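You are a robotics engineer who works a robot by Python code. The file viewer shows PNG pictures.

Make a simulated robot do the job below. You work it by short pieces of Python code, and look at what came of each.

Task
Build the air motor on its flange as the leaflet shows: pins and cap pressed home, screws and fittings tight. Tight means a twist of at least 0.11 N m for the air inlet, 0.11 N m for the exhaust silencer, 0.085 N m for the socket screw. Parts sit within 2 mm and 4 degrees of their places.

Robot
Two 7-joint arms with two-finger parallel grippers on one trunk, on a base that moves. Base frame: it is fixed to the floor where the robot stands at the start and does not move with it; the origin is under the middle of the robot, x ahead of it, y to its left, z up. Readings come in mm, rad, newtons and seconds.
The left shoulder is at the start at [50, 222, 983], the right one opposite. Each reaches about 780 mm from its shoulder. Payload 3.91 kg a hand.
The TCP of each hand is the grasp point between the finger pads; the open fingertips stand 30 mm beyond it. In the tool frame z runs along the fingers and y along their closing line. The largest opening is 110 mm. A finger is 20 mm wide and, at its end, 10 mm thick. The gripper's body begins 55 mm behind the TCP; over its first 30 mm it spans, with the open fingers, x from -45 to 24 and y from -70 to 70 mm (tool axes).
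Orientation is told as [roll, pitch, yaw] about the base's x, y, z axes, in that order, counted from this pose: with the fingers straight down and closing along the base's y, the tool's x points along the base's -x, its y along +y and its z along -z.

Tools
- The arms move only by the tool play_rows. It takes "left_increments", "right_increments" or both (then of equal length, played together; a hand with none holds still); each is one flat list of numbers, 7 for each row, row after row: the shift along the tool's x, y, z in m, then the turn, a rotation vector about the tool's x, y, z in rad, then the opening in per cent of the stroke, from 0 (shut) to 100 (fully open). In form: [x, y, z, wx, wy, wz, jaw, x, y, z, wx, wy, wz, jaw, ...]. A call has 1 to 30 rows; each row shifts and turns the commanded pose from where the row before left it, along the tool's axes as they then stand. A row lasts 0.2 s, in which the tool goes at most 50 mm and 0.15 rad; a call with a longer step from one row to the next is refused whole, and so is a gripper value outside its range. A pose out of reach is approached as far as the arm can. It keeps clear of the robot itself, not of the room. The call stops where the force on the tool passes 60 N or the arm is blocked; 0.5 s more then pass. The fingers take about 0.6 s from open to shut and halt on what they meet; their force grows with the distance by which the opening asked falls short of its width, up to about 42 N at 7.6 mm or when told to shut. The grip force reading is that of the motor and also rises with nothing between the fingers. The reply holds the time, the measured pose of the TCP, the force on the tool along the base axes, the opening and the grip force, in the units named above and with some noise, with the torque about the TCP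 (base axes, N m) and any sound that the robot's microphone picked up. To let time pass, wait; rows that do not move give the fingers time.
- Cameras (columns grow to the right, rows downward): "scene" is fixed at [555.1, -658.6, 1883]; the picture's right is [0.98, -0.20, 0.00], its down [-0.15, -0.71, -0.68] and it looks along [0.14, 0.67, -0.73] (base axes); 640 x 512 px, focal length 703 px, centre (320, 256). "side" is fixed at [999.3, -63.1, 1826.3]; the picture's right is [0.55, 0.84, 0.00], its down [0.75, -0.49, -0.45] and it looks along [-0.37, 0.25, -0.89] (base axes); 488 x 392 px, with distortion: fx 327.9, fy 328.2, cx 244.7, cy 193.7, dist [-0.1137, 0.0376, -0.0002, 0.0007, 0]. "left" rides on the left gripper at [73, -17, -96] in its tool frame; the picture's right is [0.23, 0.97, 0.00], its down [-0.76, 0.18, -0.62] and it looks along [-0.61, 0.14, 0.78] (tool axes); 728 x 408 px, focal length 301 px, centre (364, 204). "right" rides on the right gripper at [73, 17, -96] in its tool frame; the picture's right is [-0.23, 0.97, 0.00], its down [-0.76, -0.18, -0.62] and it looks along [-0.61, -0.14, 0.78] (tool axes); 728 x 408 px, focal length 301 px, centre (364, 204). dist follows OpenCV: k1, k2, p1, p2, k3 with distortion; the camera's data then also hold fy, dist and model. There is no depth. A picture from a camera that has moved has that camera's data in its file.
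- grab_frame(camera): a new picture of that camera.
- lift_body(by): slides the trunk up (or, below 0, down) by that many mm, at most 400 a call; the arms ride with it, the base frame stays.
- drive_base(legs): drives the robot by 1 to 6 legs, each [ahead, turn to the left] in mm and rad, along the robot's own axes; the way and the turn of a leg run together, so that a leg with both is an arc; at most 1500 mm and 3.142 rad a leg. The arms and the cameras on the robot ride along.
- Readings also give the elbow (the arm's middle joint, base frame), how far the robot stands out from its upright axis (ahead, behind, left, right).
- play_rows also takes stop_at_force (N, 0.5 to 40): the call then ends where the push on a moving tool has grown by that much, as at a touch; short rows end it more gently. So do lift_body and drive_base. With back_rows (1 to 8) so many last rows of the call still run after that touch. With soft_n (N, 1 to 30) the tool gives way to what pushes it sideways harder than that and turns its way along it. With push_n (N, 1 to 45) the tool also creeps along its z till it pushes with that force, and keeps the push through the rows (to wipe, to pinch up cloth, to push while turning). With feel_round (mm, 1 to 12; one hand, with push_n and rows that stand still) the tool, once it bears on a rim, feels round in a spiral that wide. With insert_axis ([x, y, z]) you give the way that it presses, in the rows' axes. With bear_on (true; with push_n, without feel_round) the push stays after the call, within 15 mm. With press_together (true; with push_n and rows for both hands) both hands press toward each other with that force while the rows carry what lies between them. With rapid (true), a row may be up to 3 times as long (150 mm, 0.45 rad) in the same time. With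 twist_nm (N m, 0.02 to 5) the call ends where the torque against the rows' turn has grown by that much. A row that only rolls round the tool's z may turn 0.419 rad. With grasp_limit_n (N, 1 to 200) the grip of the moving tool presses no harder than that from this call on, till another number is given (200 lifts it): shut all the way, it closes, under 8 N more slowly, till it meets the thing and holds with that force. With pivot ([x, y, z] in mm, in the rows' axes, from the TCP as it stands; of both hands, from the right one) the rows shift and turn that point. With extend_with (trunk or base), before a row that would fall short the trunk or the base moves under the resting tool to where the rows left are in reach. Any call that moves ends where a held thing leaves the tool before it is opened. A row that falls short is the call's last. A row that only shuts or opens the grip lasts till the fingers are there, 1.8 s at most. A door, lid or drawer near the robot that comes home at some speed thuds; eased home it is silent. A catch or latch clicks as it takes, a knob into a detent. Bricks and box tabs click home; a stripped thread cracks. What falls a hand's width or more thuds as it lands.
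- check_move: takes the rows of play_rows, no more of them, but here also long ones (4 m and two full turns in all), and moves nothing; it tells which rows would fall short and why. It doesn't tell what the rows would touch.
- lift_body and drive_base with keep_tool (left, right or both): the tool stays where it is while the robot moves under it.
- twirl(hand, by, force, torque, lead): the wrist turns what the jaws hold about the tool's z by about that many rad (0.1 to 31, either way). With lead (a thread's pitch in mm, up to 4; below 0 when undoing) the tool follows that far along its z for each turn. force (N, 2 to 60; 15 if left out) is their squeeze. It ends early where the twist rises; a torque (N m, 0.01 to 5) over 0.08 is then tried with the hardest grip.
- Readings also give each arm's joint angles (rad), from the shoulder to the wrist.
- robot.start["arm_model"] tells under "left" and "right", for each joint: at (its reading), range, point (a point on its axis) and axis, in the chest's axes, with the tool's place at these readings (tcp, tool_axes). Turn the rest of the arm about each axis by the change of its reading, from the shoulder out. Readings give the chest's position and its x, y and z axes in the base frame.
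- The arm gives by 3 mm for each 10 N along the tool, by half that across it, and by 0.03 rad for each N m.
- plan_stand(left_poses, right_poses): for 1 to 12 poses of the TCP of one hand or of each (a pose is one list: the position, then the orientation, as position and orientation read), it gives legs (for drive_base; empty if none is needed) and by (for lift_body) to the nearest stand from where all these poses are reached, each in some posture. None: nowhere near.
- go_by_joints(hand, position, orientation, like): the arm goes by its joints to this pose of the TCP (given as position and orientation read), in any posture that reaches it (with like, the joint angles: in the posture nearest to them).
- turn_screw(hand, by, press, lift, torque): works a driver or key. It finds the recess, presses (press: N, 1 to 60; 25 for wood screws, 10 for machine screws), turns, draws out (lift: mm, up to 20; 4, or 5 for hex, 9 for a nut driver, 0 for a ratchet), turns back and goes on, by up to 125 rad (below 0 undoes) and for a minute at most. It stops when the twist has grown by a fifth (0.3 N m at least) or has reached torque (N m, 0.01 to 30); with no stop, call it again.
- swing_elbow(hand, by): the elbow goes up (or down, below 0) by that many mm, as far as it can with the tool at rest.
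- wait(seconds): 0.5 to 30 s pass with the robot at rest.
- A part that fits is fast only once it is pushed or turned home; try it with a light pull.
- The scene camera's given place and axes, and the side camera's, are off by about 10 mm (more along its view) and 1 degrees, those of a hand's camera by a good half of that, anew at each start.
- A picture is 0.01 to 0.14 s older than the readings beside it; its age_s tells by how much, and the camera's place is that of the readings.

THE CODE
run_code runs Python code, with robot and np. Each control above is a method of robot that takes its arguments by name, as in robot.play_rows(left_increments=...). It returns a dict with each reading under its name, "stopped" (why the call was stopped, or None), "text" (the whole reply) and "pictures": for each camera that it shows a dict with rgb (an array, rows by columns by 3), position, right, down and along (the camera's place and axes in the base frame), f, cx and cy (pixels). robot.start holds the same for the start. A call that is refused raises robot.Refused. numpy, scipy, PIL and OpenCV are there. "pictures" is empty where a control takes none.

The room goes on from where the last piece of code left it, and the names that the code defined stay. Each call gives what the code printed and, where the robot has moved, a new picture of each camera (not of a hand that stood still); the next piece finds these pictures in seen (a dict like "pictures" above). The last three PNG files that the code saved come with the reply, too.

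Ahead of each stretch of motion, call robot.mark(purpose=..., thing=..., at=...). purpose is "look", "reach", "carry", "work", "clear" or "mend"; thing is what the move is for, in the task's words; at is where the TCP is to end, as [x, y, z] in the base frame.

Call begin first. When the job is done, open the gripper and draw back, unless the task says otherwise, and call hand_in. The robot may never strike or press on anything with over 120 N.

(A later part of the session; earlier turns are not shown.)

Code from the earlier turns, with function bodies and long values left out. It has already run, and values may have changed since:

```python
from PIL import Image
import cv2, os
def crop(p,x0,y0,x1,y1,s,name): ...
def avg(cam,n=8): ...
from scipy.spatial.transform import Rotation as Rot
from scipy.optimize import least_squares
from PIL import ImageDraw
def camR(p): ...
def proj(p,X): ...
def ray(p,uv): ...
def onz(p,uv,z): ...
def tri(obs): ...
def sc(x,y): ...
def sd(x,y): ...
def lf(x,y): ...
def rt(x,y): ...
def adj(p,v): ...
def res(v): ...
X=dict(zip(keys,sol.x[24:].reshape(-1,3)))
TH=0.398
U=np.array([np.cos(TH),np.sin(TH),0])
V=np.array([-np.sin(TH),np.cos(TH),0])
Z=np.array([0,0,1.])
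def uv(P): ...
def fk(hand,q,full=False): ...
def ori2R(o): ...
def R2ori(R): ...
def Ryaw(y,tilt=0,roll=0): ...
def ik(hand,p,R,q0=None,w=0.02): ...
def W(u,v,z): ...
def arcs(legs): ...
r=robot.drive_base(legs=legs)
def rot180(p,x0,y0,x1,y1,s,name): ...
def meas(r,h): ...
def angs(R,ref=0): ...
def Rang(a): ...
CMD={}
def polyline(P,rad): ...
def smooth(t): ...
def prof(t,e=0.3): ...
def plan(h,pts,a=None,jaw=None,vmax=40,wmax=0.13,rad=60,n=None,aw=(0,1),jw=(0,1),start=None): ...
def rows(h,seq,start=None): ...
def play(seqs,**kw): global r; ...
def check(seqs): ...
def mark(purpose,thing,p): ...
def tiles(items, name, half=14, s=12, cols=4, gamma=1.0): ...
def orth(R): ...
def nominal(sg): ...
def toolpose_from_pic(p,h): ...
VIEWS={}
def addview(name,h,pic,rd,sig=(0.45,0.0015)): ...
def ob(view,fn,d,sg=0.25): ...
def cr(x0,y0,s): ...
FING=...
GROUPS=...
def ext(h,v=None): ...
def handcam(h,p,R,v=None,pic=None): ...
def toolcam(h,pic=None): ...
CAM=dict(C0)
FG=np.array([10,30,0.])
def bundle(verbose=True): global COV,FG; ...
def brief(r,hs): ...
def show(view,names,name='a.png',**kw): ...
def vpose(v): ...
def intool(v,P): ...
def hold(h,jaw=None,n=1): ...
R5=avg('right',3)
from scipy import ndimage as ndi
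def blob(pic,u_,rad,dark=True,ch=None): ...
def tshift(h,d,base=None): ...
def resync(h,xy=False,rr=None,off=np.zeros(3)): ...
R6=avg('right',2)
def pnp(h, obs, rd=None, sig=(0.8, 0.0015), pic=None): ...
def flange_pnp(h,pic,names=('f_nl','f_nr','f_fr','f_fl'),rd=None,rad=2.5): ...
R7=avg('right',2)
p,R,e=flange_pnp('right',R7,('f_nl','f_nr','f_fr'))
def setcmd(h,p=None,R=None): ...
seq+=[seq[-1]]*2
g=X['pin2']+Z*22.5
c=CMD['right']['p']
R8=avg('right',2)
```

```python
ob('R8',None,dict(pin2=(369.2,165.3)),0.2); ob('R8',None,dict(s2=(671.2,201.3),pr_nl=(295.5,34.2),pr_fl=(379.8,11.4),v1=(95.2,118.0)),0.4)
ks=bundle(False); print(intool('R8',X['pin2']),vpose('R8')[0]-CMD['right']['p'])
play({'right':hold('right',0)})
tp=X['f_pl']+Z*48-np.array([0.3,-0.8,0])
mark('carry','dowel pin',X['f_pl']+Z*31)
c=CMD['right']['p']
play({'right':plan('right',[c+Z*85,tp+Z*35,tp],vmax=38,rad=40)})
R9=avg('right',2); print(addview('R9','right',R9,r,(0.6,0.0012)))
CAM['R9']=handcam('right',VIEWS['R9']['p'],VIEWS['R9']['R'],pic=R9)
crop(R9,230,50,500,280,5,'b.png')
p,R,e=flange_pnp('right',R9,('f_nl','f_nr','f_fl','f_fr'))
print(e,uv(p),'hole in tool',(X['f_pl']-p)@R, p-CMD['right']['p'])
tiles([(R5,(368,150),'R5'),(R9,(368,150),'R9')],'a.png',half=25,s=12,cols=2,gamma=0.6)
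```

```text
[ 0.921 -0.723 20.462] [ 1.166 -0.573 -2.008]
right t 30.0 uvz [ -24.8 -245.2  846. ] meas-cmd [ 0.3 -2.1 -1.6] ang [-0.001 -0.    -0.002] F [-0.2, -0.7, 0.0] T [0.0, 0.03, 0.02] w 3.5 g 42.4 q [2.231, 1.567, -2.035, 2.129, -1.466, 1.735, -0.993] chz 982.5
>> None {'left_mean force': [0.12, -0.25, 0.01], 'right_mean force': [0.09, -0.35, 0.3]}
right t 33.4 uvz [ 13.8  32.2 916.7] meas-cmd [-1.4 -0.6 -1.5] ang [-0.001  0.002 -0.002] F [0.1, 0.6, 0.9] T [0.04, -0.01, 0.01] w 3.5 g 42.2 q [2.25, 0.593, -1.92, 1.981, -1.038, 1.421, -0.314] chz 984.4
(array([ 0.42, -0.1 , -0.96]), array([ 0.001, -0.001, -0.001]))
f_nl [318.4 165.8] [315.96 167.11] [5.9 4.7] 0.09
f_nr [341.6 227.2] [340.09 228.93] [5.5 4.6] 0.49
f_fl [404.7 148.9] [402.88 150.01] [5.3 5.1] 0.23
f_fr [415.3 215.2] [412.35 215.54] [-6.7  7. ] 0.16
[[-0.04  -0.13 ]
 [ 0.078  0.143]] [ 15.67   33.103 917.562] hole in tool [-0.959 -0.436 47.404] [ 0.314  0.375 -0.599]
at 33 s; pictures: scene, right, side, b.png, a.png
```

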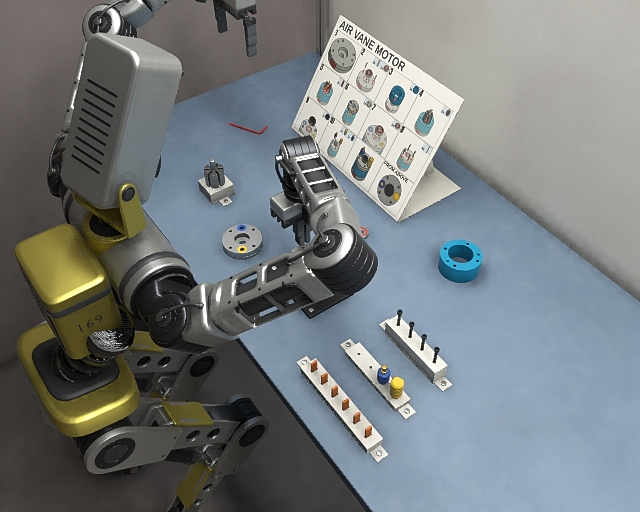

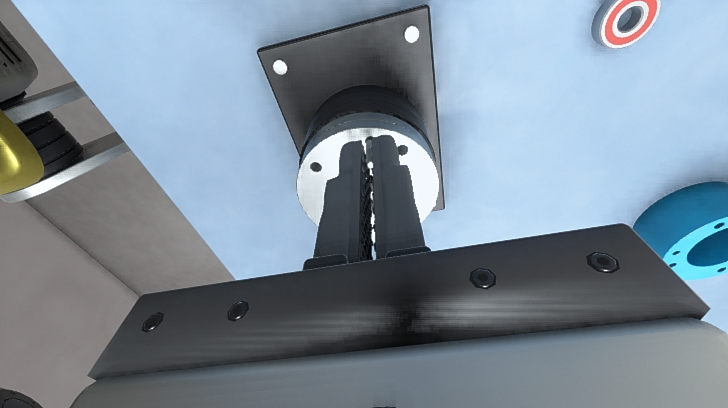

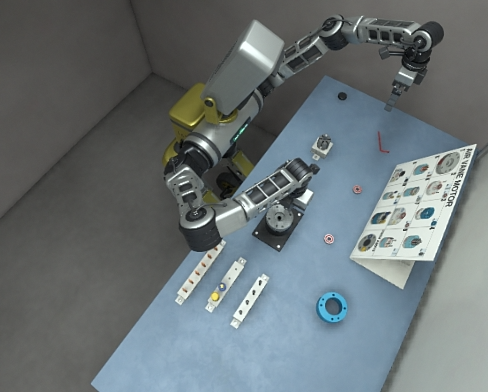

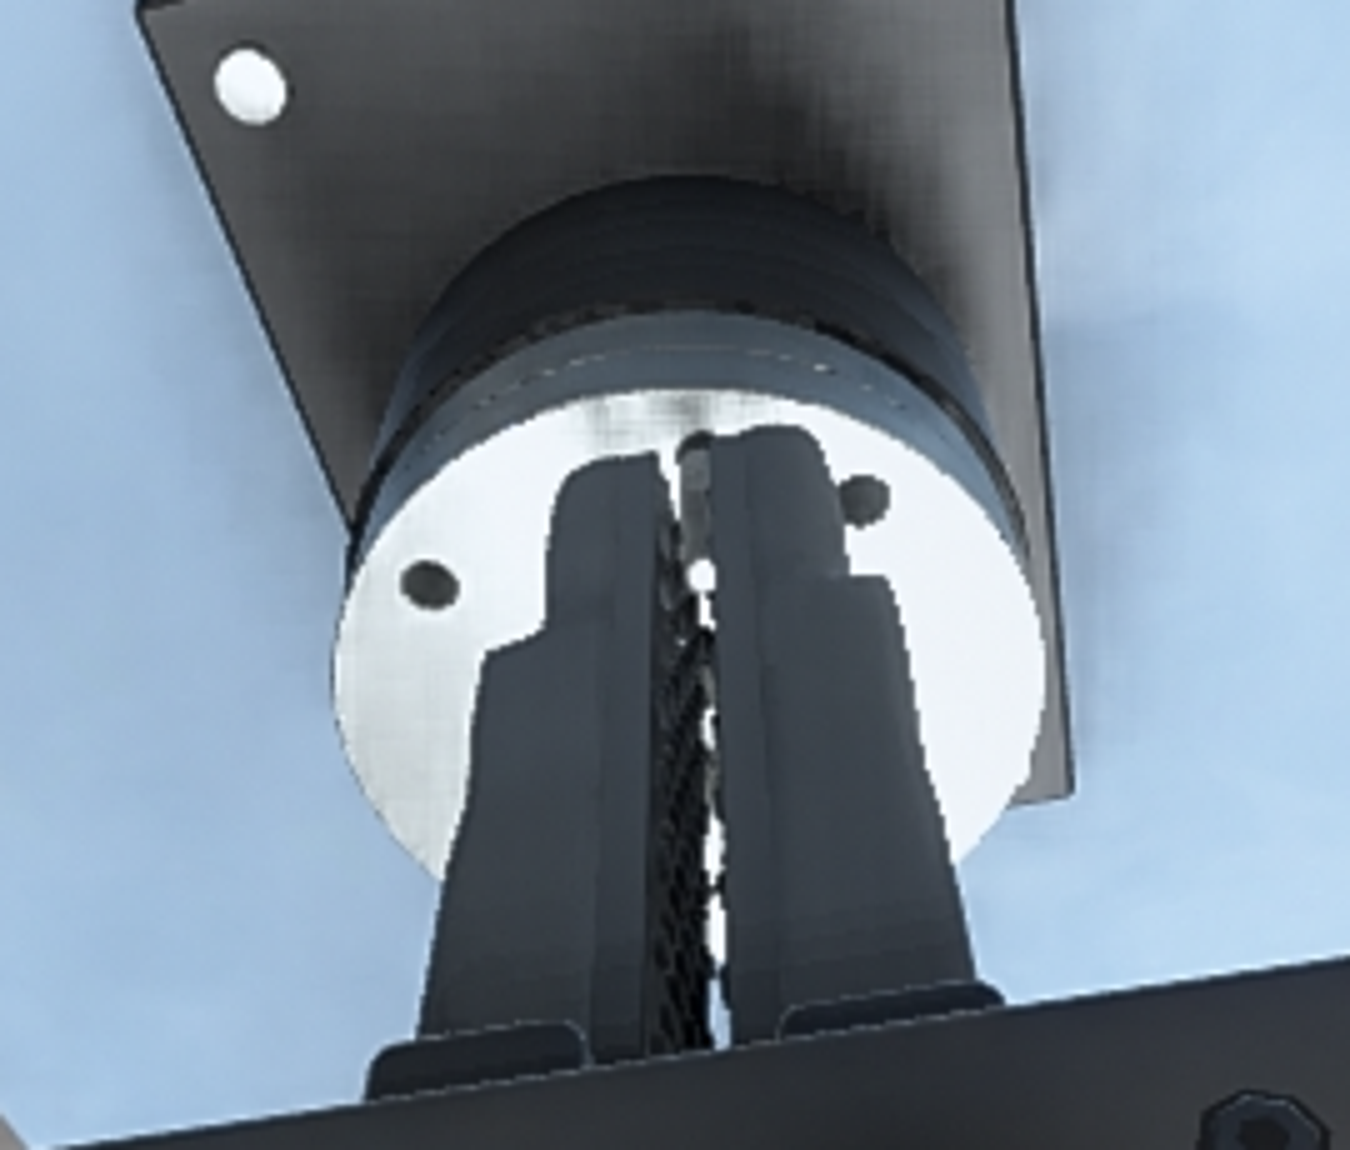

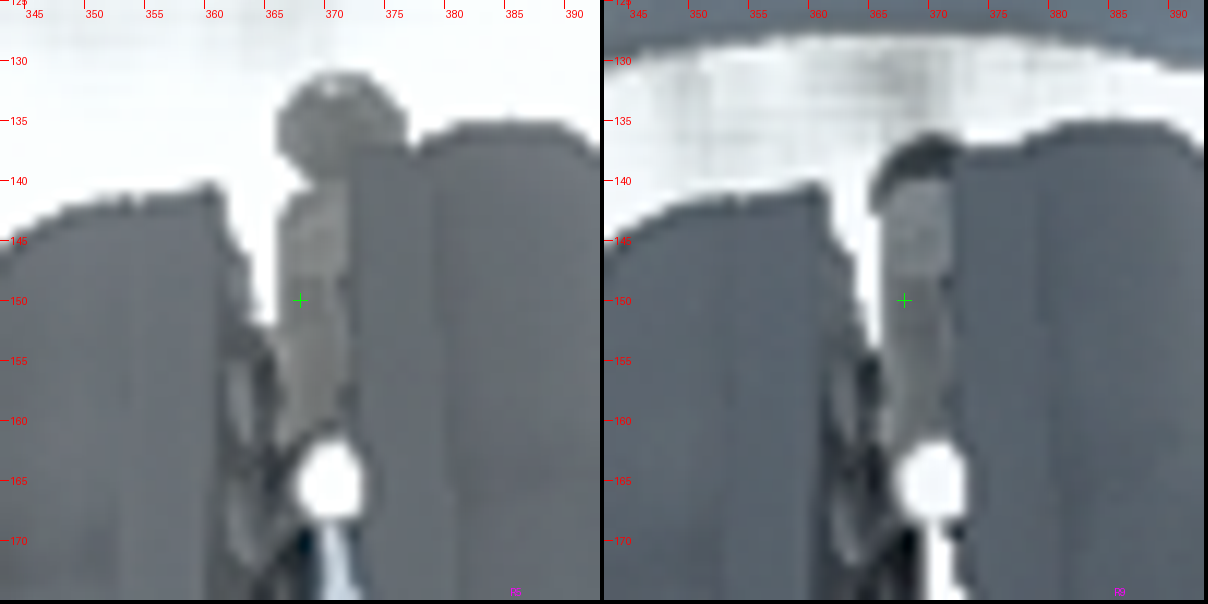

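```python
def fmask(h,w,grow=2):
    TC=toolcam(h); m=np.zeros((408,728),np.uint8); y0=w/2+FG[2]
    for sg in (-1,1):
        for (za,zb,t) in ((8,30.3,9.5),(-20,10,15),(-58,-20,20)):
            P=np.array([[x,sg*y,z] for x in (-10,10) for y in (y0,y0+t) for z in (za,zb)])
            cv2.fillConvexPoly(m,cv2.convexHull(np.round(proj(TC,P)-.5).astype(np.int32)),1)
    poly=np.array([[0,408],[85,375],[140,290],[628,220],[728,315],[728,408]]) if h=='right' else np.array([[0,300],[78,228],[618,304],[705,408],[0,408]])
    cv2.fillPoly(m,[poly.astype(np.int32)],1)
    return cv2.dilate(m,np.ones((2*grow+1,2*grow+1),np.uint8))
def circ(c,rad,n=None,a0=0,a1=2*np.pi):
    n=n or int(np.clip(rad*5,20,120)); t=np.linspace(a0,a1,n,endpoint=False)
    P=np.array(c)+rad*np.c_[np.cos(t+TH),np.sin(t+TH),0*t]; T=np.c_[-np.sin(t+TH),np.cos(t+TH),0*t]
    return P,T
def seg(a,b,n=10):
    a=np.array(a,float); b=np.array(b,float); t=np.linspace(0.1,0.9,n)[:,None]
    return a+(b-a)*t,np.tile((b-a)/np.linalg.norm(b-a),(n,1))
def edgefit(pic,model,x0,sig,mask=None,ws=(4,2.5,1.5),thr=6,name=None,box=None,s=5,prior=None,fs=0.35,sp=0.6):
    # model(x) -> (cam,[(P,T),...]); returns x
    im=pic['rgb'].astype(np.float32); x0=np.array(x0,float); x=x0.copy(); sig=np.array(sig,float)
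    pr=x0 if prior is None else np.array(prior,float)
    def pts(x):
        cam,cs=model(x); P=np.vstack([c[0] for c in cs]); T=np.vstack([c[1] for c in cs]); return cam,P,T,np.concatenate([[i]*len(c[0]) for i,c in enumerate(cs)])
    for w in ws:
        cam,P,T,idx=pts(x); q=proj(cam,P); t=proj(cam,P+0.05*T)-q; t/=np.linalg.norm(t,axis=1)[:,None]+1e-12; nn=np.c_[t[:,1],-t[:,0]]
        ok=(q[:,0]>2)&(q[:,0]<im.shape[1]-2)&(q[:,1]>2)&(q[:,1]<im.shape[0]-2)
        if mask is not None: ok&=mask[np.clip(q[:,1].astype(int),0,im.shape[0]-1),np.clip(q[:,0].astype(int),0,im.shape[1]-1)]==0
        d=np.arange(-w-1.5,w+1.51,0.1); G=q[:,None,:]+d[None,:,None]*nn[:,None,:]
        g=np.stack([ndi.gaussian_filter1d(sum(ndi.map_coordinates(im[...,k],[G[...,1]-.5+o*t[:,1:2],G[...,0]-.5+o*t[:,0:1]],order=1,mode='nearest') for o in(-.7,0,.7))/3,5,axis=1,order=1)*10 for k in range(3)],-1)
        g=np.sqrt((g**2).mean(-1))[:,15:-15]; dd=d[15:-15]; i=g.argmax(1); gm=g.max(1)
        ok&=(gm>thr)&(i>0)&(i<len(dd)-1); e=q+dd[i][:,None]*nn
        def f(x):
            cam,P,T,_=pts(x); rr=((proj(cam,P[ok])-e[ok])*nn[ok]).sum(1)
            return np.r_[np.sign(rr)*fs*np.sqrt(np.log1p((rr/fs)**2))/sp,(x-pr)/sig]
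        so=least_squares(f,x,x_scale=sig); x=so.x
    cam,P,T,idx=pts(x); q=proj(cam,P); rr=((q-e)*nn).sum(1)
    sdv=np.sqrt(np.diag(np.linalg.inv(so.jac.T@so.jac)))
    info=[(int((ok&(idx==k)).sum()),round(float(np.median(rr[ok&(idx==k)])),2),round(float(np.median(np.abs(rr[ok&(idx==k)]))),2)) if (ok&(idx==k)).any() else 0 for k in range(idx.max()+1)]
    if name:
        if box is None:
            lo=np.maximum(q[ok].min(0)-10,0).astype(int); hi=np.minimum(q[ok].max(0)+10,[im.shape[1],im.shape[0]]).astype(int); box=(*lo,*hi)
        s=min(10,1300/(box[2]-box[0]),1000/(box[3]-box[1]))
        I=Image.fromarray(pic['rgb'][box[1]:box[3],box[0]:box[2]]).resize((int((box[2]-box[0])*s),int((box[3]-box[1])*s)),Image.BICUBIC); D=ImageDraw.Draw(I)
        for a,o,e_ in zip((q-box[:2])*s,ok,rr): D.ellipse([a[0]-1.5,a[1]-1.5,a[0]+1.5,a[1]+1.5],fill=('lime' if abs(e_)<0.6 else 'red') if o else 'magenta')
        I.save(name)
    return x,sdv,info
def prior_pose(h,pic,rd=None):
    p,R=meas(rd or r,h); p1,Ra=toolpose_from_pic(pic,h); return (p+p1)/2,orth(R+Ra)
def dpose(p,R,x): return p+x[:3],Rot.from_rotvec(x[3:6]).as_matrix()@R
PS=[.6,.6,.6,.0012,.0012,.0012]
FL=np.mean([X[k] for k in ['f_nl','f_nr','f_fr','f_fl']],0); print(uv(FL))
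p5,Rr5=vpose('R5')
def m(x):
    c=FL+np.r_[x[0],x[1],0]
    return CAM['R5'],[circ(c,x[2]),circ(c,x[3]),circ(c-Z*x[5],x[4])]+[circ(X[k],x[6]) for k in ['f_nl','f_nr','f_fr','f_fl']]+[circ(X['f_pr'],x[7])]
x,sdv,info=edgefit(R5,m,[0,0,41,11.4,4.7,7.5,2.6,2.3],[1,1,2,1,1,2,.5,.5],fmask('right',3.4),name='a.png',ws=(6,3,1.5)); print(x,sdv,info)
RFL=x[2]
p9,Rr9=prior_pose('right',R9)
def m(y):
    return handcam('right',*dpose(p9,Rr9,y)),[circ(FL,RFL)]+[circ(X[k],x[6]) for k in ['f_nl','f_fl']]+[circ(X['f_pl'],x[7],a0=0.5,a1=2.6)]+[circ(X[k],y[6]) for k in ('bolt_nl','bolt_fl')]
y,sdv,info=edgefit(R9,m,[0]*6+[4.3],PS+[.5],fmask('right',3.4,1),name='b.png'); print(y,sdv,info)
p,R=dpose(p9,Rr9,y); print(uv(p),'hole in tool',(X['f_pl']-p)@R, p-CMD['right']['p'])
```

```text
[  6.077  -1.418 870.154]
Traceback (most recent call last):
  File "code24", line 56, in <module>
    x,sdv,info=edgefit(R5,m,[0,0,41,11.4,4.7,7.5,2.6,2.3],[1,1,2,1,1,2,.5,.5],fmask('right',3.4),name='a.png',ws=(6,3,1.5)); print(x,sdv,info)
               ~~~~~~~^^^^^^^^^^^^^^^^^^^^^^^^^^^^^^^^^^^^^^^^^^^^^^^^^^^^^^^^^^^^^^^^^^^^^^^^^^^^^^^^^^^^^^^^^^^^^^^^^^^^^
  File "code24", line 35, in edgefit
    so=least_squares(f,x,x_scale=sig); x=so.x
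  File "code24", line 33, in f
    cam,P,T,_=pts(x); rr=((proj(cam,P[ok])-e[ok])*nn[ok]).sum(1)
                                    ~^^^^
IndexError: boolean index did not match indexed array along axis 0; size of axis is 322 but size of corresponding boolean axis is 300
at 33 s; pictures: none, as the robot has not moved
```

```python
def circ(c,rad,n=24,a0=0,a1=2*np.pi):
    t=np.linspace(a0,a1,n,endpoint=False)
    P=np.array(c)+rad*np.c_[np.cos(t+TH),np.sin(t+TH),0*t]; T=np.c_[-np.sin(t+TH),np.cos(t+TH),0*t]
    return P,T
def m(x):
    c=FL+np.r_[x[0],x[1],0]
    return CAM['R5'],[circ(c,x[2],120),circ(c,x[3],50),circ(c-Z*x[5],x[4])]+[circ(X[k],x[6]) for k in ['f_nl','f_nr','f_fr','f_fl']]+[circ(X['f_pr'],x[7])]
x,sdv,info=edgefit(R5,m,[0,0,41,12,4.7,7.5,2.6,2.3],[1,1,2,1,1,2,.5,.5],fmask('right',3.4),name='a.png',ws=(6,3,1.5)); print(x,sdv,info)
RFL=x[2]
p9,Rr9=prior_pose('right',R9)
def m(y):
    return handcam('right',*dpose(p9,Rr9,y)),[circ(FL,RFL,120)]+[circ(X[k],x[6]) for k in ['f_nl','f_fl']]+[circ(X['f_pl'],x[7],a0=0.5,a1=2.6)]+[circ(X[k],y[6]) for k in ('bolt_nl','bolt_fl')]
y,sdv,info=edgefit(R9,m,[0]*6+[4.3],PS+[.5],fmask('right',3.4,1),name='b.png'); print(y,sdv,info)
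p,R=dpose(p9,Rr9,y); print(uv(p),'hole in tool',(X['f_pl']-p)@R, p-CMD['right']['p'])
```

```text
[ 0.097 -0.002 42.567 12.811  6.908  9.871  3.29   2.837] [0.041 0.076 0.039 0.139 0.068 0.418 0.034 0.102] [(75, 0.0, 0.11), (21, 0.19, 0.6), (24, 0.01, 0.11), (24, -0.05, 0.1), (24, -0.1, 0.1), (24, -0.0, 0.1), (13, 0.1, 0.1), (14, 0.0, 0.1)]
[ 0.969  0.829  0.155  0.001 -0.     0.     4.368] [0.083 0.115 0.194 0.001 0.001 0.001 0.066] [(70, 0.05, 0.18), (24, -0.09, 0.11), (10, -0.27, 0.27), (12, 0.2, 0.2), (24, 0.01, 0.1), (24, -0.05, 0.36)]
[ 15.195  32.493 916.377] hole in tool [-0.421  0.06  46.217] [ 0.113 -0.371 -1.784]
at 33 s; pictures: a.png, b.png
```

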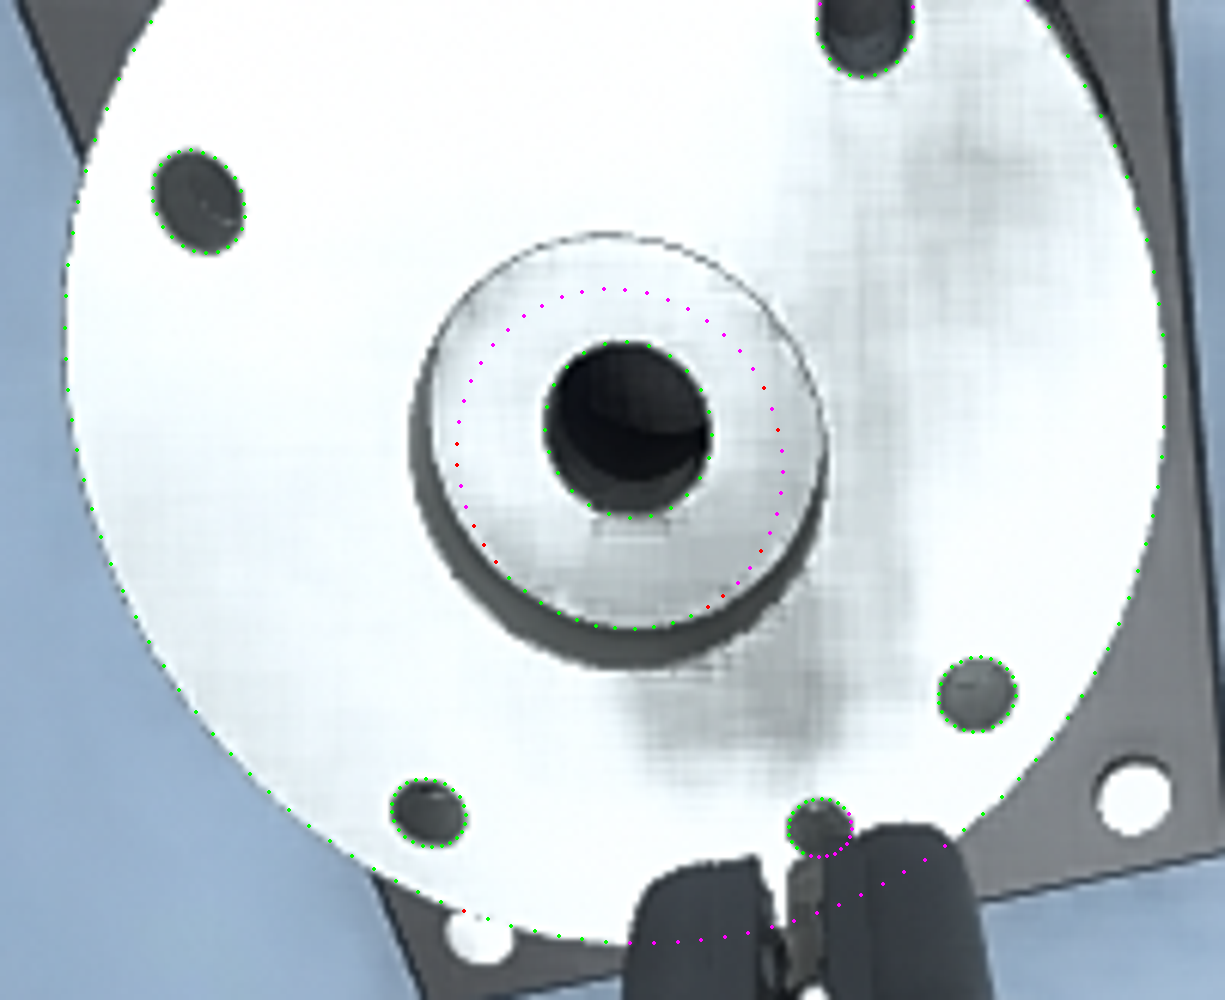

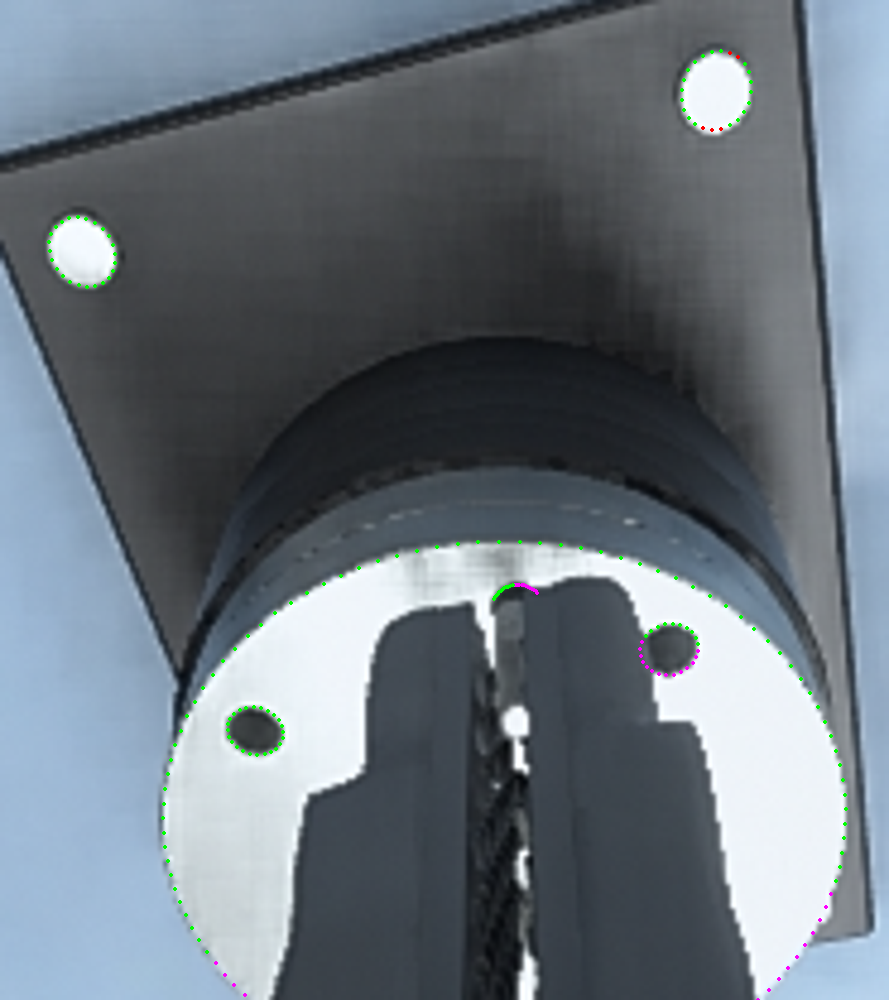

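```python
play({'right':plan('right',[tshift('right',[-1.2,0.05,4.3])],n=2)})
mark('work','dowel pin',X['f_pl']+Z*31)
play({'right':hold('right',n=3)},push_n=25,feel_round=1.5)
R10=avg('right',2)
def flange_fit(h,pic,w,name=None,holes=('f_nl','f_fl','f_nr','f_fr'),bolts=('bolt_nl','bolt_fl')):
    p0,R0_=prior_pose(h,pic)
    def m(y): return handcam(h,*dpose(p0,R0_,y)),[circ(FL,RFL,120)]+[circ(X[k],3.29) for k in holes]+[circ(X[k],4.37) for k in bolts]
    y,sdv,info=edgefit(pic,m,[0]*6,PS,fmask(h,w,1),name=name); print(y,info)
    return dpose(p0,R0_,y)
p,R=flange_fit('right',R10,3.4); print(uv(p),'hole in tool',(X['f_pl']-p)@R)
tiles([(R7,(368,150),'R7'),(R10,(368,150),'R10')],'a.png',half=25,s=12,cols=2,gamma=0.6)
```

```text
right t 34.1 uvz [ 15.6  30.2 912.8] meas-cmd [ 0.4 -1.5 -1.1] ang [-0.001 -0.    -0.002] F [-0.5, -0.1, 0.6] T [-0.02, 0.01, -0.03] w 3.5 g 42.0 q [2.243, 0.595, -1.923, 1.983, -1.045, 1.415, -0.316] chz 984.4
right t 37.7 uvz [ 14.3  32.1 901. ] meas-cmd [ -1.    0.5 -12.9] ang [-0.001  0.002 -0.002] F [-2.8, 0.2, 4.6] T [0.05, 0.08, 0.0] w 3.5 g 41.9 q [2.217, 0.597, -1.932, 2.004, -1.077, 1.395, -0.3] chz 984.1
>> stopped in row 3 (right hand): it sank and bears again, or is held from two sides; the commanded pose is now the measured one {'left_mean force': [-0.01, -0.11, -0.04], 'right_mean force': [-0.56, -0.84, 10.15], 'the right tool went since the first touch': [-0.2, 0.2, -8.3], 'heard': 'snap', 'stopped in row 3 (right hand)': 'it sank and bears again, or is held from two sides; the commanded pose is now the measured one'}
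[ 0.417 -0.433 -0.217  0.001 -0.     0.   ] [(57, 0.1, 0.2), (24, -0.01, 0.19), 0, 0, 0, (24, -0.01, 0.1), (24, -0.0, 0.21)]
[ 15.137  31.912 900.508] hole in tool [ 0.174  0.094 30.347]
at 38 s; pictures: scene, right, side, a.png
```

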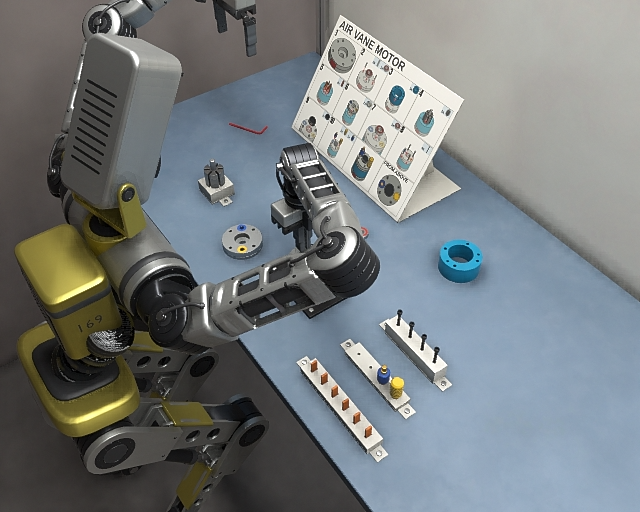

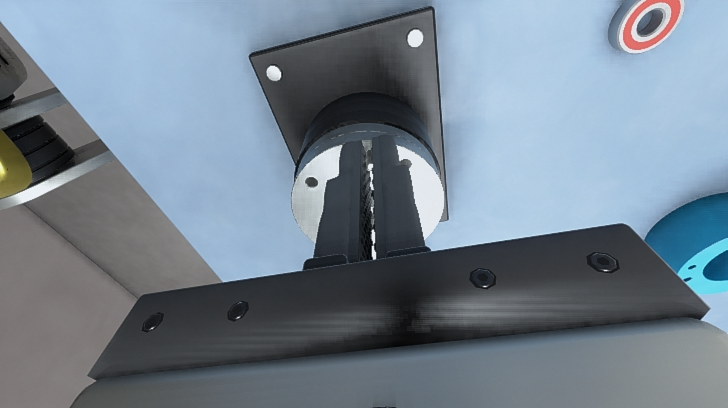

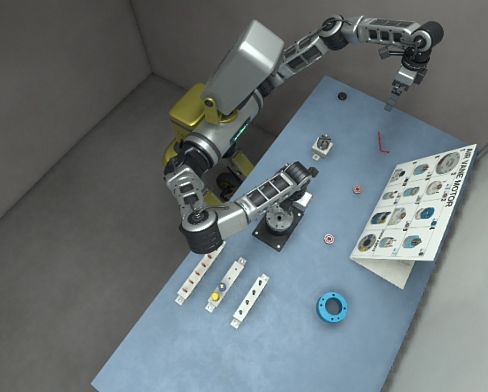

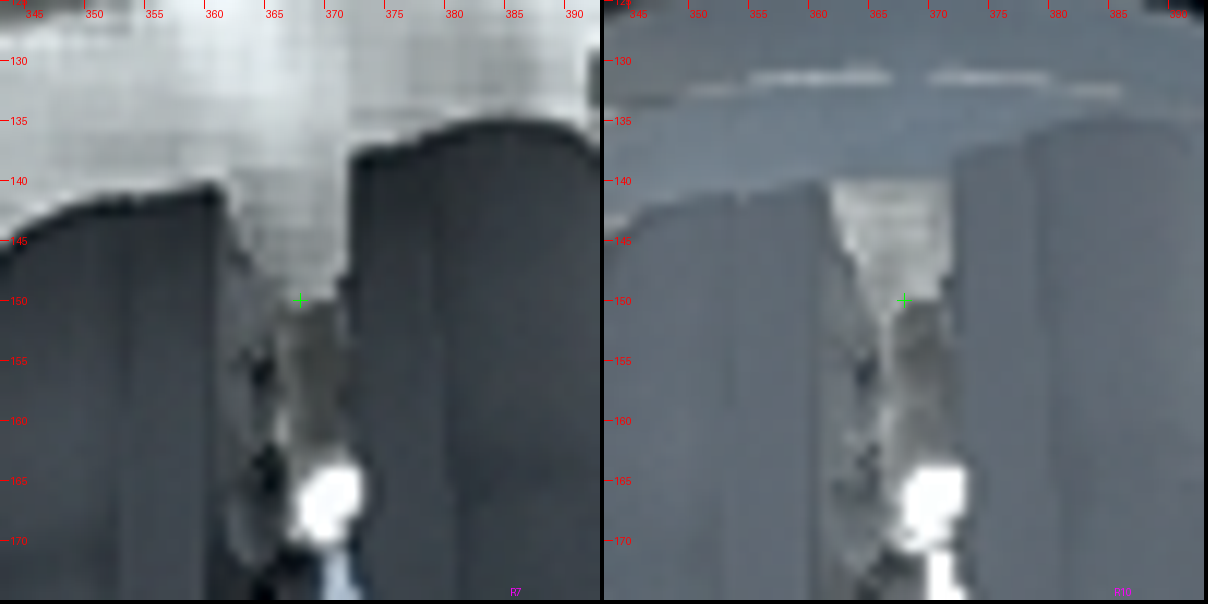

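```python
setcmd('right',p,R)
seq=plan('right',[CMD['right']['p']+Z*2.5],n=2); seq+=[seq[-1]]*2
play({'right':seq})
CY=np.mean([X[k] for k in ['c1','c2','c4','c5']],0); print(uv(CY))
def ang_of(P,c): d=P-c; return np.arctan2(d@V,d@U)
for k in ['c1','c2','c3','c4','c5','c6']: print(k,np.degrees(ang_of(X[k],CY)).round(1),np.linalg.norm(X[k]-CY).round(2))
for k in GROUPS[1]: print(k,np.degrees(ang_of(X[k],FL)).round(1),np.linalg.norm(X[k]-FL).round(2))
c=CMD['right']['p']
for tl in (-0.2,0.2):
    print(tl,Rang([-2.95,tl,0])[:,2]@U)
```

```text
right t 38.5 uvz [ 14.5  32.3 901.1] meas-cmd [-0.7  0.4 -1.9] ang [-0.002  0.002 -0.004] F [-3.4, -0.1, -3.8] T [0.0, 0.12, -0.03] w 3.5 g 41.6 q [2.215, 0.595, -1.932, 2.0, -1.073, 1.398, -0.3] chz 984.4
>> None {'left_mean force': [-0.13, -0.06, -0.13], 'right_mean force': [-2.51, -0.14, -3.86]}
[ 281.349 -149.55   840.287]
c1 115.1 34.97
c2 25.3 35.05
c3 -35.0 35.1
c4 -65.4 35.31
c5 -155.3 34.72
c6 175.1 34.98
f_nl 134.7 34.8
f_nr -135.3 34.85
f_pr -75.3 34.92
f_fr -45.3 34.81
f_fl 44.7 34.84
f_pl 74.7 34.67
-0.2 0.19503411970974024
0.2 -0.19503411970974024
at 39 s; pictures: scene, side
```

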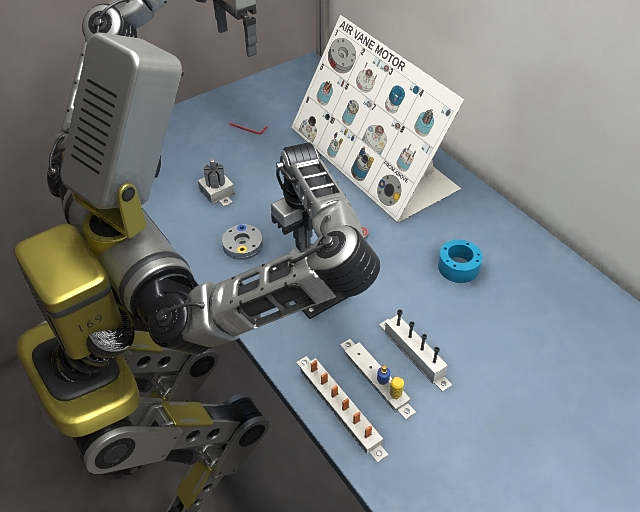

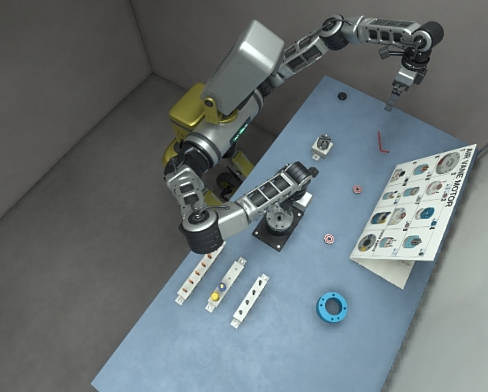

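```python
mark('clear','dowel pin',CMD['right']['p']+Z*30)
play({'right':hold('right',12)})
aC=np.array([-2.95,-0.2,0]); zt_=Rang(aC)[:,2]
gC=np.r_[CY[:2],828]-15.7*zt_
c=CMD['right']['p']
sr=plan('right',[c+Z*45,gC+Z*105,gC+Z*55],a=aC,jaw=100,vmax=40,rad=50,aw=(0.12,1),jw=(0.25,0.9))
check({'right':sr+plan('right',[gC],start=sr[-1])})
sl=plan('left',[X['b2']+Z*150+V*20,X['b2']+Z*70],a=0.3,jaw=42,rad=100)
check({'left':sl})
```

```text
right t 39.5 uvz [ 14.5  32.1 901.2] meas-cmd [-0.6  0.2 -1.8] ang [-0.002  0.002 -0.004] F [1.2, -0.6, 0.2] T [0.0, -0.01, 0.01] w 13.5 g 0.1 q [2.215, 0.595, -1.932, 2.0, -1.073, 1.398, -0.3] chz 984.4
>> None {'left_mean force': [-0.34, -0.09, -0.3], 'right_mean force': [-0.29, 0.21, -0.11]}
17 rows: every row is in reach
11 rows: every row is in reach
at 40 s; pictures: scene, right, side
```

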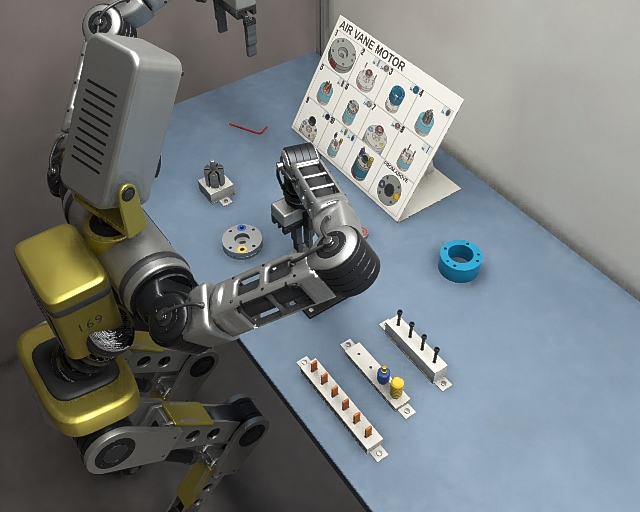

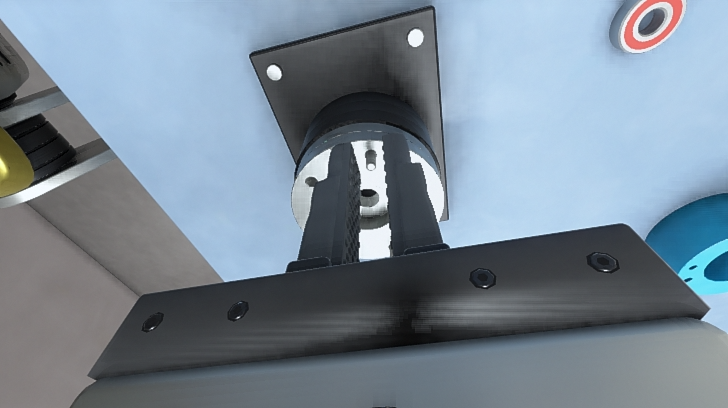

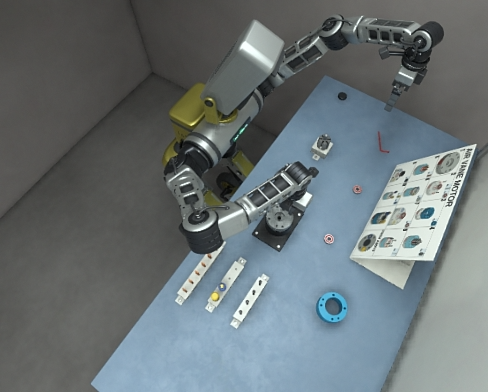

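```python
mark('reach','cylinder',gC)
play({'right':sr})
R11=avg('right',2); print(addview('R11','right',R11,r,(0.6,0.0012))); r11=r
CAM['R11']=handcam('right',VIEWS['R11']['p'],VIEWS['R11']['R'],pic=R11)
sl=plan('left',[X['b2']+Z*150+V*20,X['b2']+Z*65],a=1.1,jaw=42,rad=100)
mark('reach','bearing',X['b2']+Z*24)
play({'left':sl})
L2=avg('left',2); print(addview('L2','left',L2,r,(0.6,0.0012)))
CAM['L2']=handcam('left',VIEWS['L2']['p'],VIEWS['L2']['R'],pic=L2)
show('R11',['c1','c2','c3','c4','c5','c6','b1','sbL','s1','f_pr','f_fr','bolt_fr'],half=12)
show('L2',['b2'],'b.png',half=50,s=8,cols=1)
```

```text
right t 42.8 uvz [ 278.9 -152.1  897.8] meas-cmd [ 0.6 -2.  -0.6] ang [ 0.    -0.     0.002] F [-0.1, -0.2, 0.1] T [-0.02, 0.01, 0.02] w 110.0 g 0.1 q [1.957, 0.501, -2.096, 0.831, -1.117, 1.368, 0.056] chz 985.2
(array([-0.88,  0.84, -0.09]), array([-0.003,  0.002,  0.002]))
left t 45.5 uvz [177.9 267.1 874.8] meas-cmd [ 1.9  1.1 -0.1] ang [ 0.002 -0.     0.003] F [-0.8, 0.6, -0.2] T [0.03, 0.01, -0.02] w 46.0 g 0.0 q [2.103, 0.323, -2.206, 1.285, -0.944, 1.342, -1.326] chz 984.5
(array([-1.58,  1.26, -1.14]), array([ 0.   , -0.   , -0.001]))
{'c1': [318.9, 170.2], 'c2': [341.2, 87.9], 'c3': [407.4, 92.0], 'c4': [428.4, 118.5], 'c5': [394.8, 194.3], 'c6': [366.9, 199.2], 'b1': [151.0, 257.8], 'sbL': [405.5, 342.6], 'bolt_fr': [298.8, 356.3]}
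{'b2': [364.7, 121.5]}
at 46 s; pictures: scene, right, left, side, a.png, b.png
```

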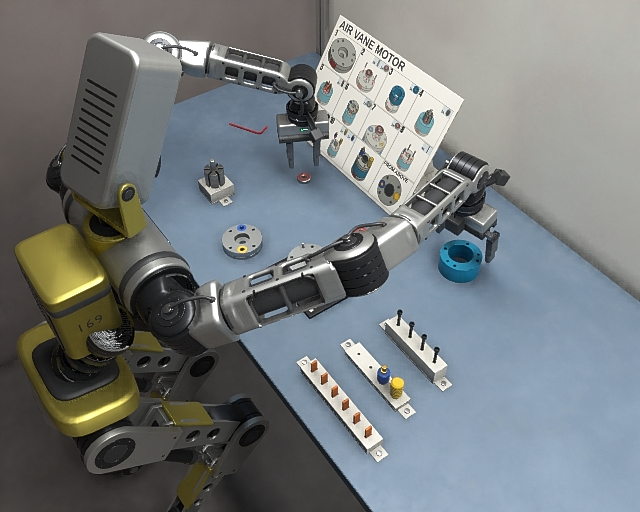

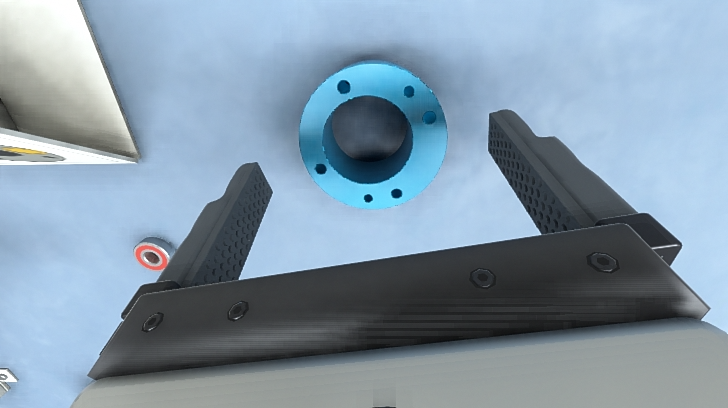

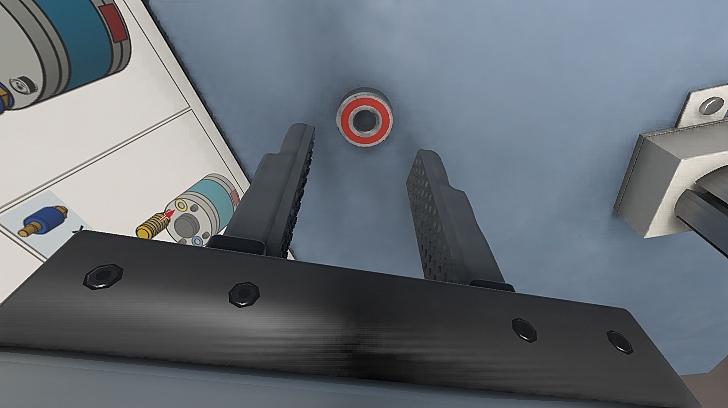

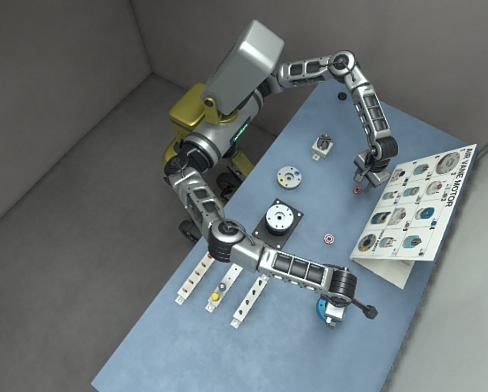

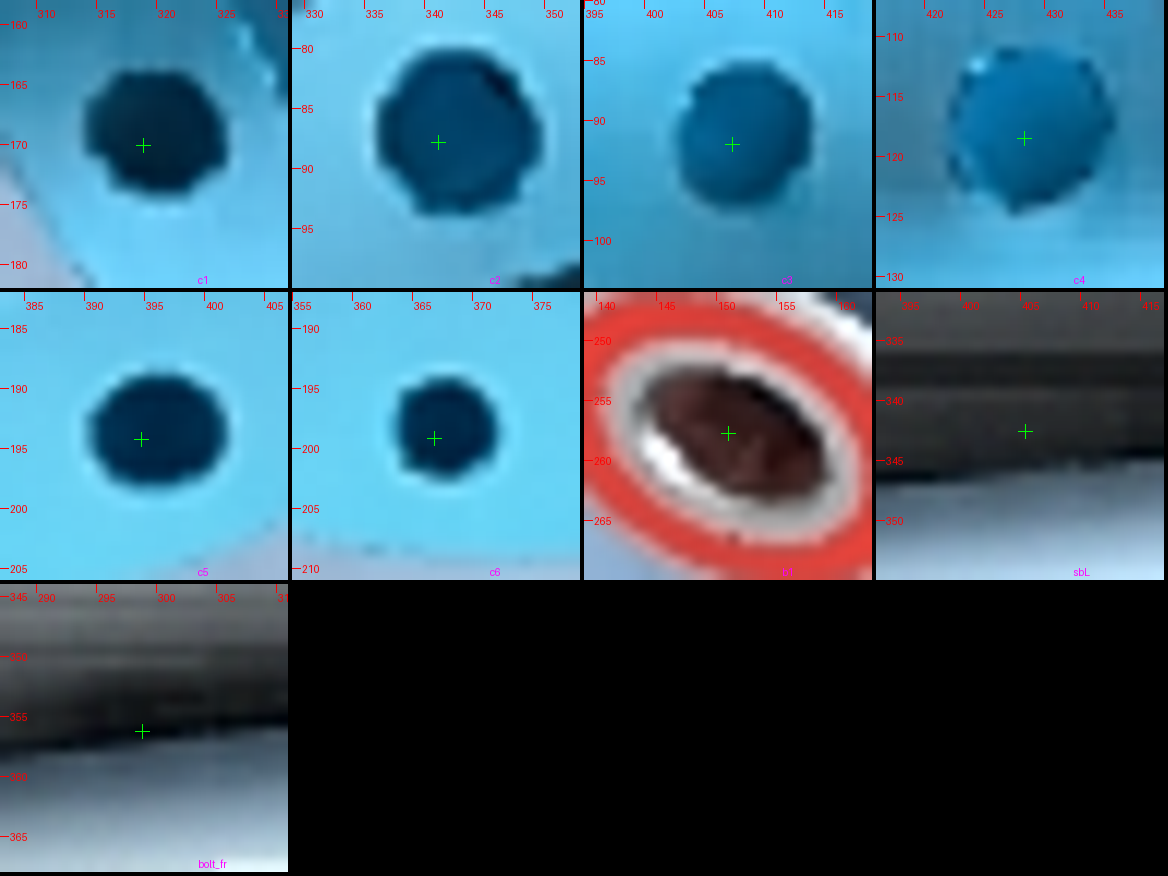

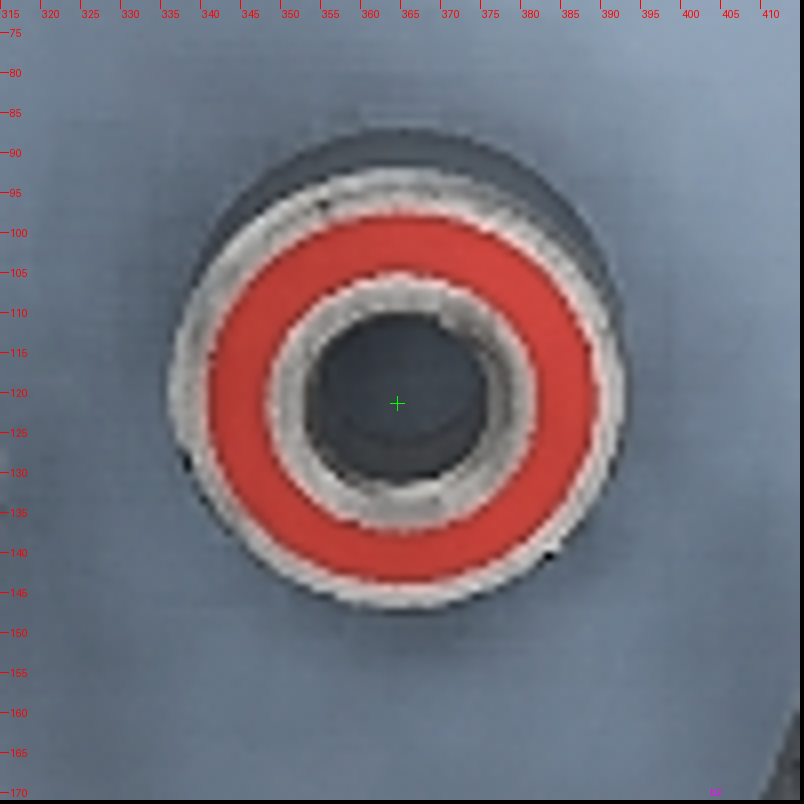

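```python
d={}
for k,u_,rad in [('c1',(320,169),5.5),('c2',(343,87),7),('c3',(408.3,91.3),6),('c4',(429,117.8),6.7),('c5',(396.2,193.5),5.3),('c6',(367.8,198.4),4.3)]:
    c,ax,e=blob(R11,u_,rad,True,ch=1); print(k,c,ax,e); d[k]=c
ob('R11',None,d,0.2); ob('R11',None,dict(b1=(151.7,257.8)),0.4)
def m(x):
    c=X['b2']+np.r_[x[0],x[1],0]
    return CAM['L2'],[circ(c,x[2],60),circ(c,x[3],50),circ(c,x[4],40),circ(c,x[5],30),circ(c-Z*x[6],x[2],20,a0=1.1+np.pi-0.9,a1=1.1+np.pi+0.9)]
x,sdv,info=edgefit(L2,m,[0,0,16,13.6,9.3,6.3,10],[1,1,1,1,1,1,2],fmask('left',46),name='a.png',ws=(2.5,1.5,1.2)); print(x,sdv,info)
ob('L2',None,dict(b2=proj(CAM['L2'],X['b2']+np.r_[x[0],x[1],0])[0]),0.15)
ob('L2',None,dict(rot_bolt=(711.5,106)),1.0) if False else None
FING+=[('left',46.0,-1,1,(315.3,126.3),1.0),('left',46.0,1,1,(419,149.3),1.0)]
ks=bundle()
print(uv(X['b2']),intool('L2',X['b2']),vpose('L2')[0]-CMD['left']['p'])
tiles([(L2,(315.3,126.3),''),(L2,(419,149.3),''),(L2,(711.5,106),'')],'b.png')
print(proj(CAM['L2'],X['rot_bolt']))
```

```text
c1 [319.978 169.07 ] [5.975 5.138] 0.11238808373472553
c2 [342.84   87.041] [7.03  6.601] 0.18052082974795036
c3 [408.368  91.335] [6.324 5.459] 0.11779787886588888
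c4 [428.543 117.77 ] [7.497 6.507] 0.17073859097464128
c5 [396.229 193.626] [5.694 4.662] 0.07828301561388518
c6 [367.838 198.363] [4.199 4.141] 0.1095005296894822
[-0.34   0.258 15.182 13.444  9.285  6.847 11.767] [0.045 0.044 0.062 0.051 0.057 0.095 0.415] [(43, -0.06, 0.12), (50, -0.0, 0.08), (40, 0.0, 0.08), (18, -0.03, 0.09), (20, 0.05, 0.15)]
cost 61.50047255653968 524 FG [ 9.505 30.065  0.906]
left [-4.284  0.846  2.436] [-4.603 -2.551  2.458] +- [0.421 0.425 0.532] [2.353 2.707 1.708]
right [ 0.772 -2.64  -3.562] [ 7.248 -8.981 -1.644] +- [0.306 0.234 0.531] [1.315 1.527 1.149]
left [ 0.45  0.42 -0.17] [ 0.8 -0.5 -0.2]
right [-0.14  1.06  0.75] [-0.7 -2.8  1.4]
L1 [-0.04 -0.02 -0.01] [-0.  0. -0.]
R1 [ 0.44 -0.57  0.08] [-0.5  0.1 -0.1]
R2 [-0.14 -0.46  0.3 ] [-0.   0.4  0.7]
R3 [-0.23  0.48 -0.76] [-0.3  0.2  0.2]
R5 [-0.1   0.03  0.15] [ 0.3 -0.2  0.4]
R8 [ 0.    0.06 -0.18] [-0.2 -0.3 -0.5]
R9 [ 0. -0.  0.] [-0. -0. -0.]
R11 [-0.2   0.37  0.18] [ 0.1 -0.1 -0.1]
L2 [ 0.23 -0.14 -0.08] [-0.  -0.1  0. ]
 bad right blu [0.04 2.57]
[[-0.0, -0.1], [-0.1, -0.1], [0.1, 0.2], [-0.1, 0.4], [0.2, 0.0], [-0.1, -0.2], [0.1, -0.0], [-0.1, 0.2], [0.0, -0.0], [-0.1, 0.2], [-0.3, 0.7], [-0.1, -0.4]]
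[175.894 266.145 809.83 ] [ 2.204  0.553 64.322] [ 0.792  2.248 -0.761]
[[710.411 107.738]]
at 46 s; pictures: a.png, b.png
```

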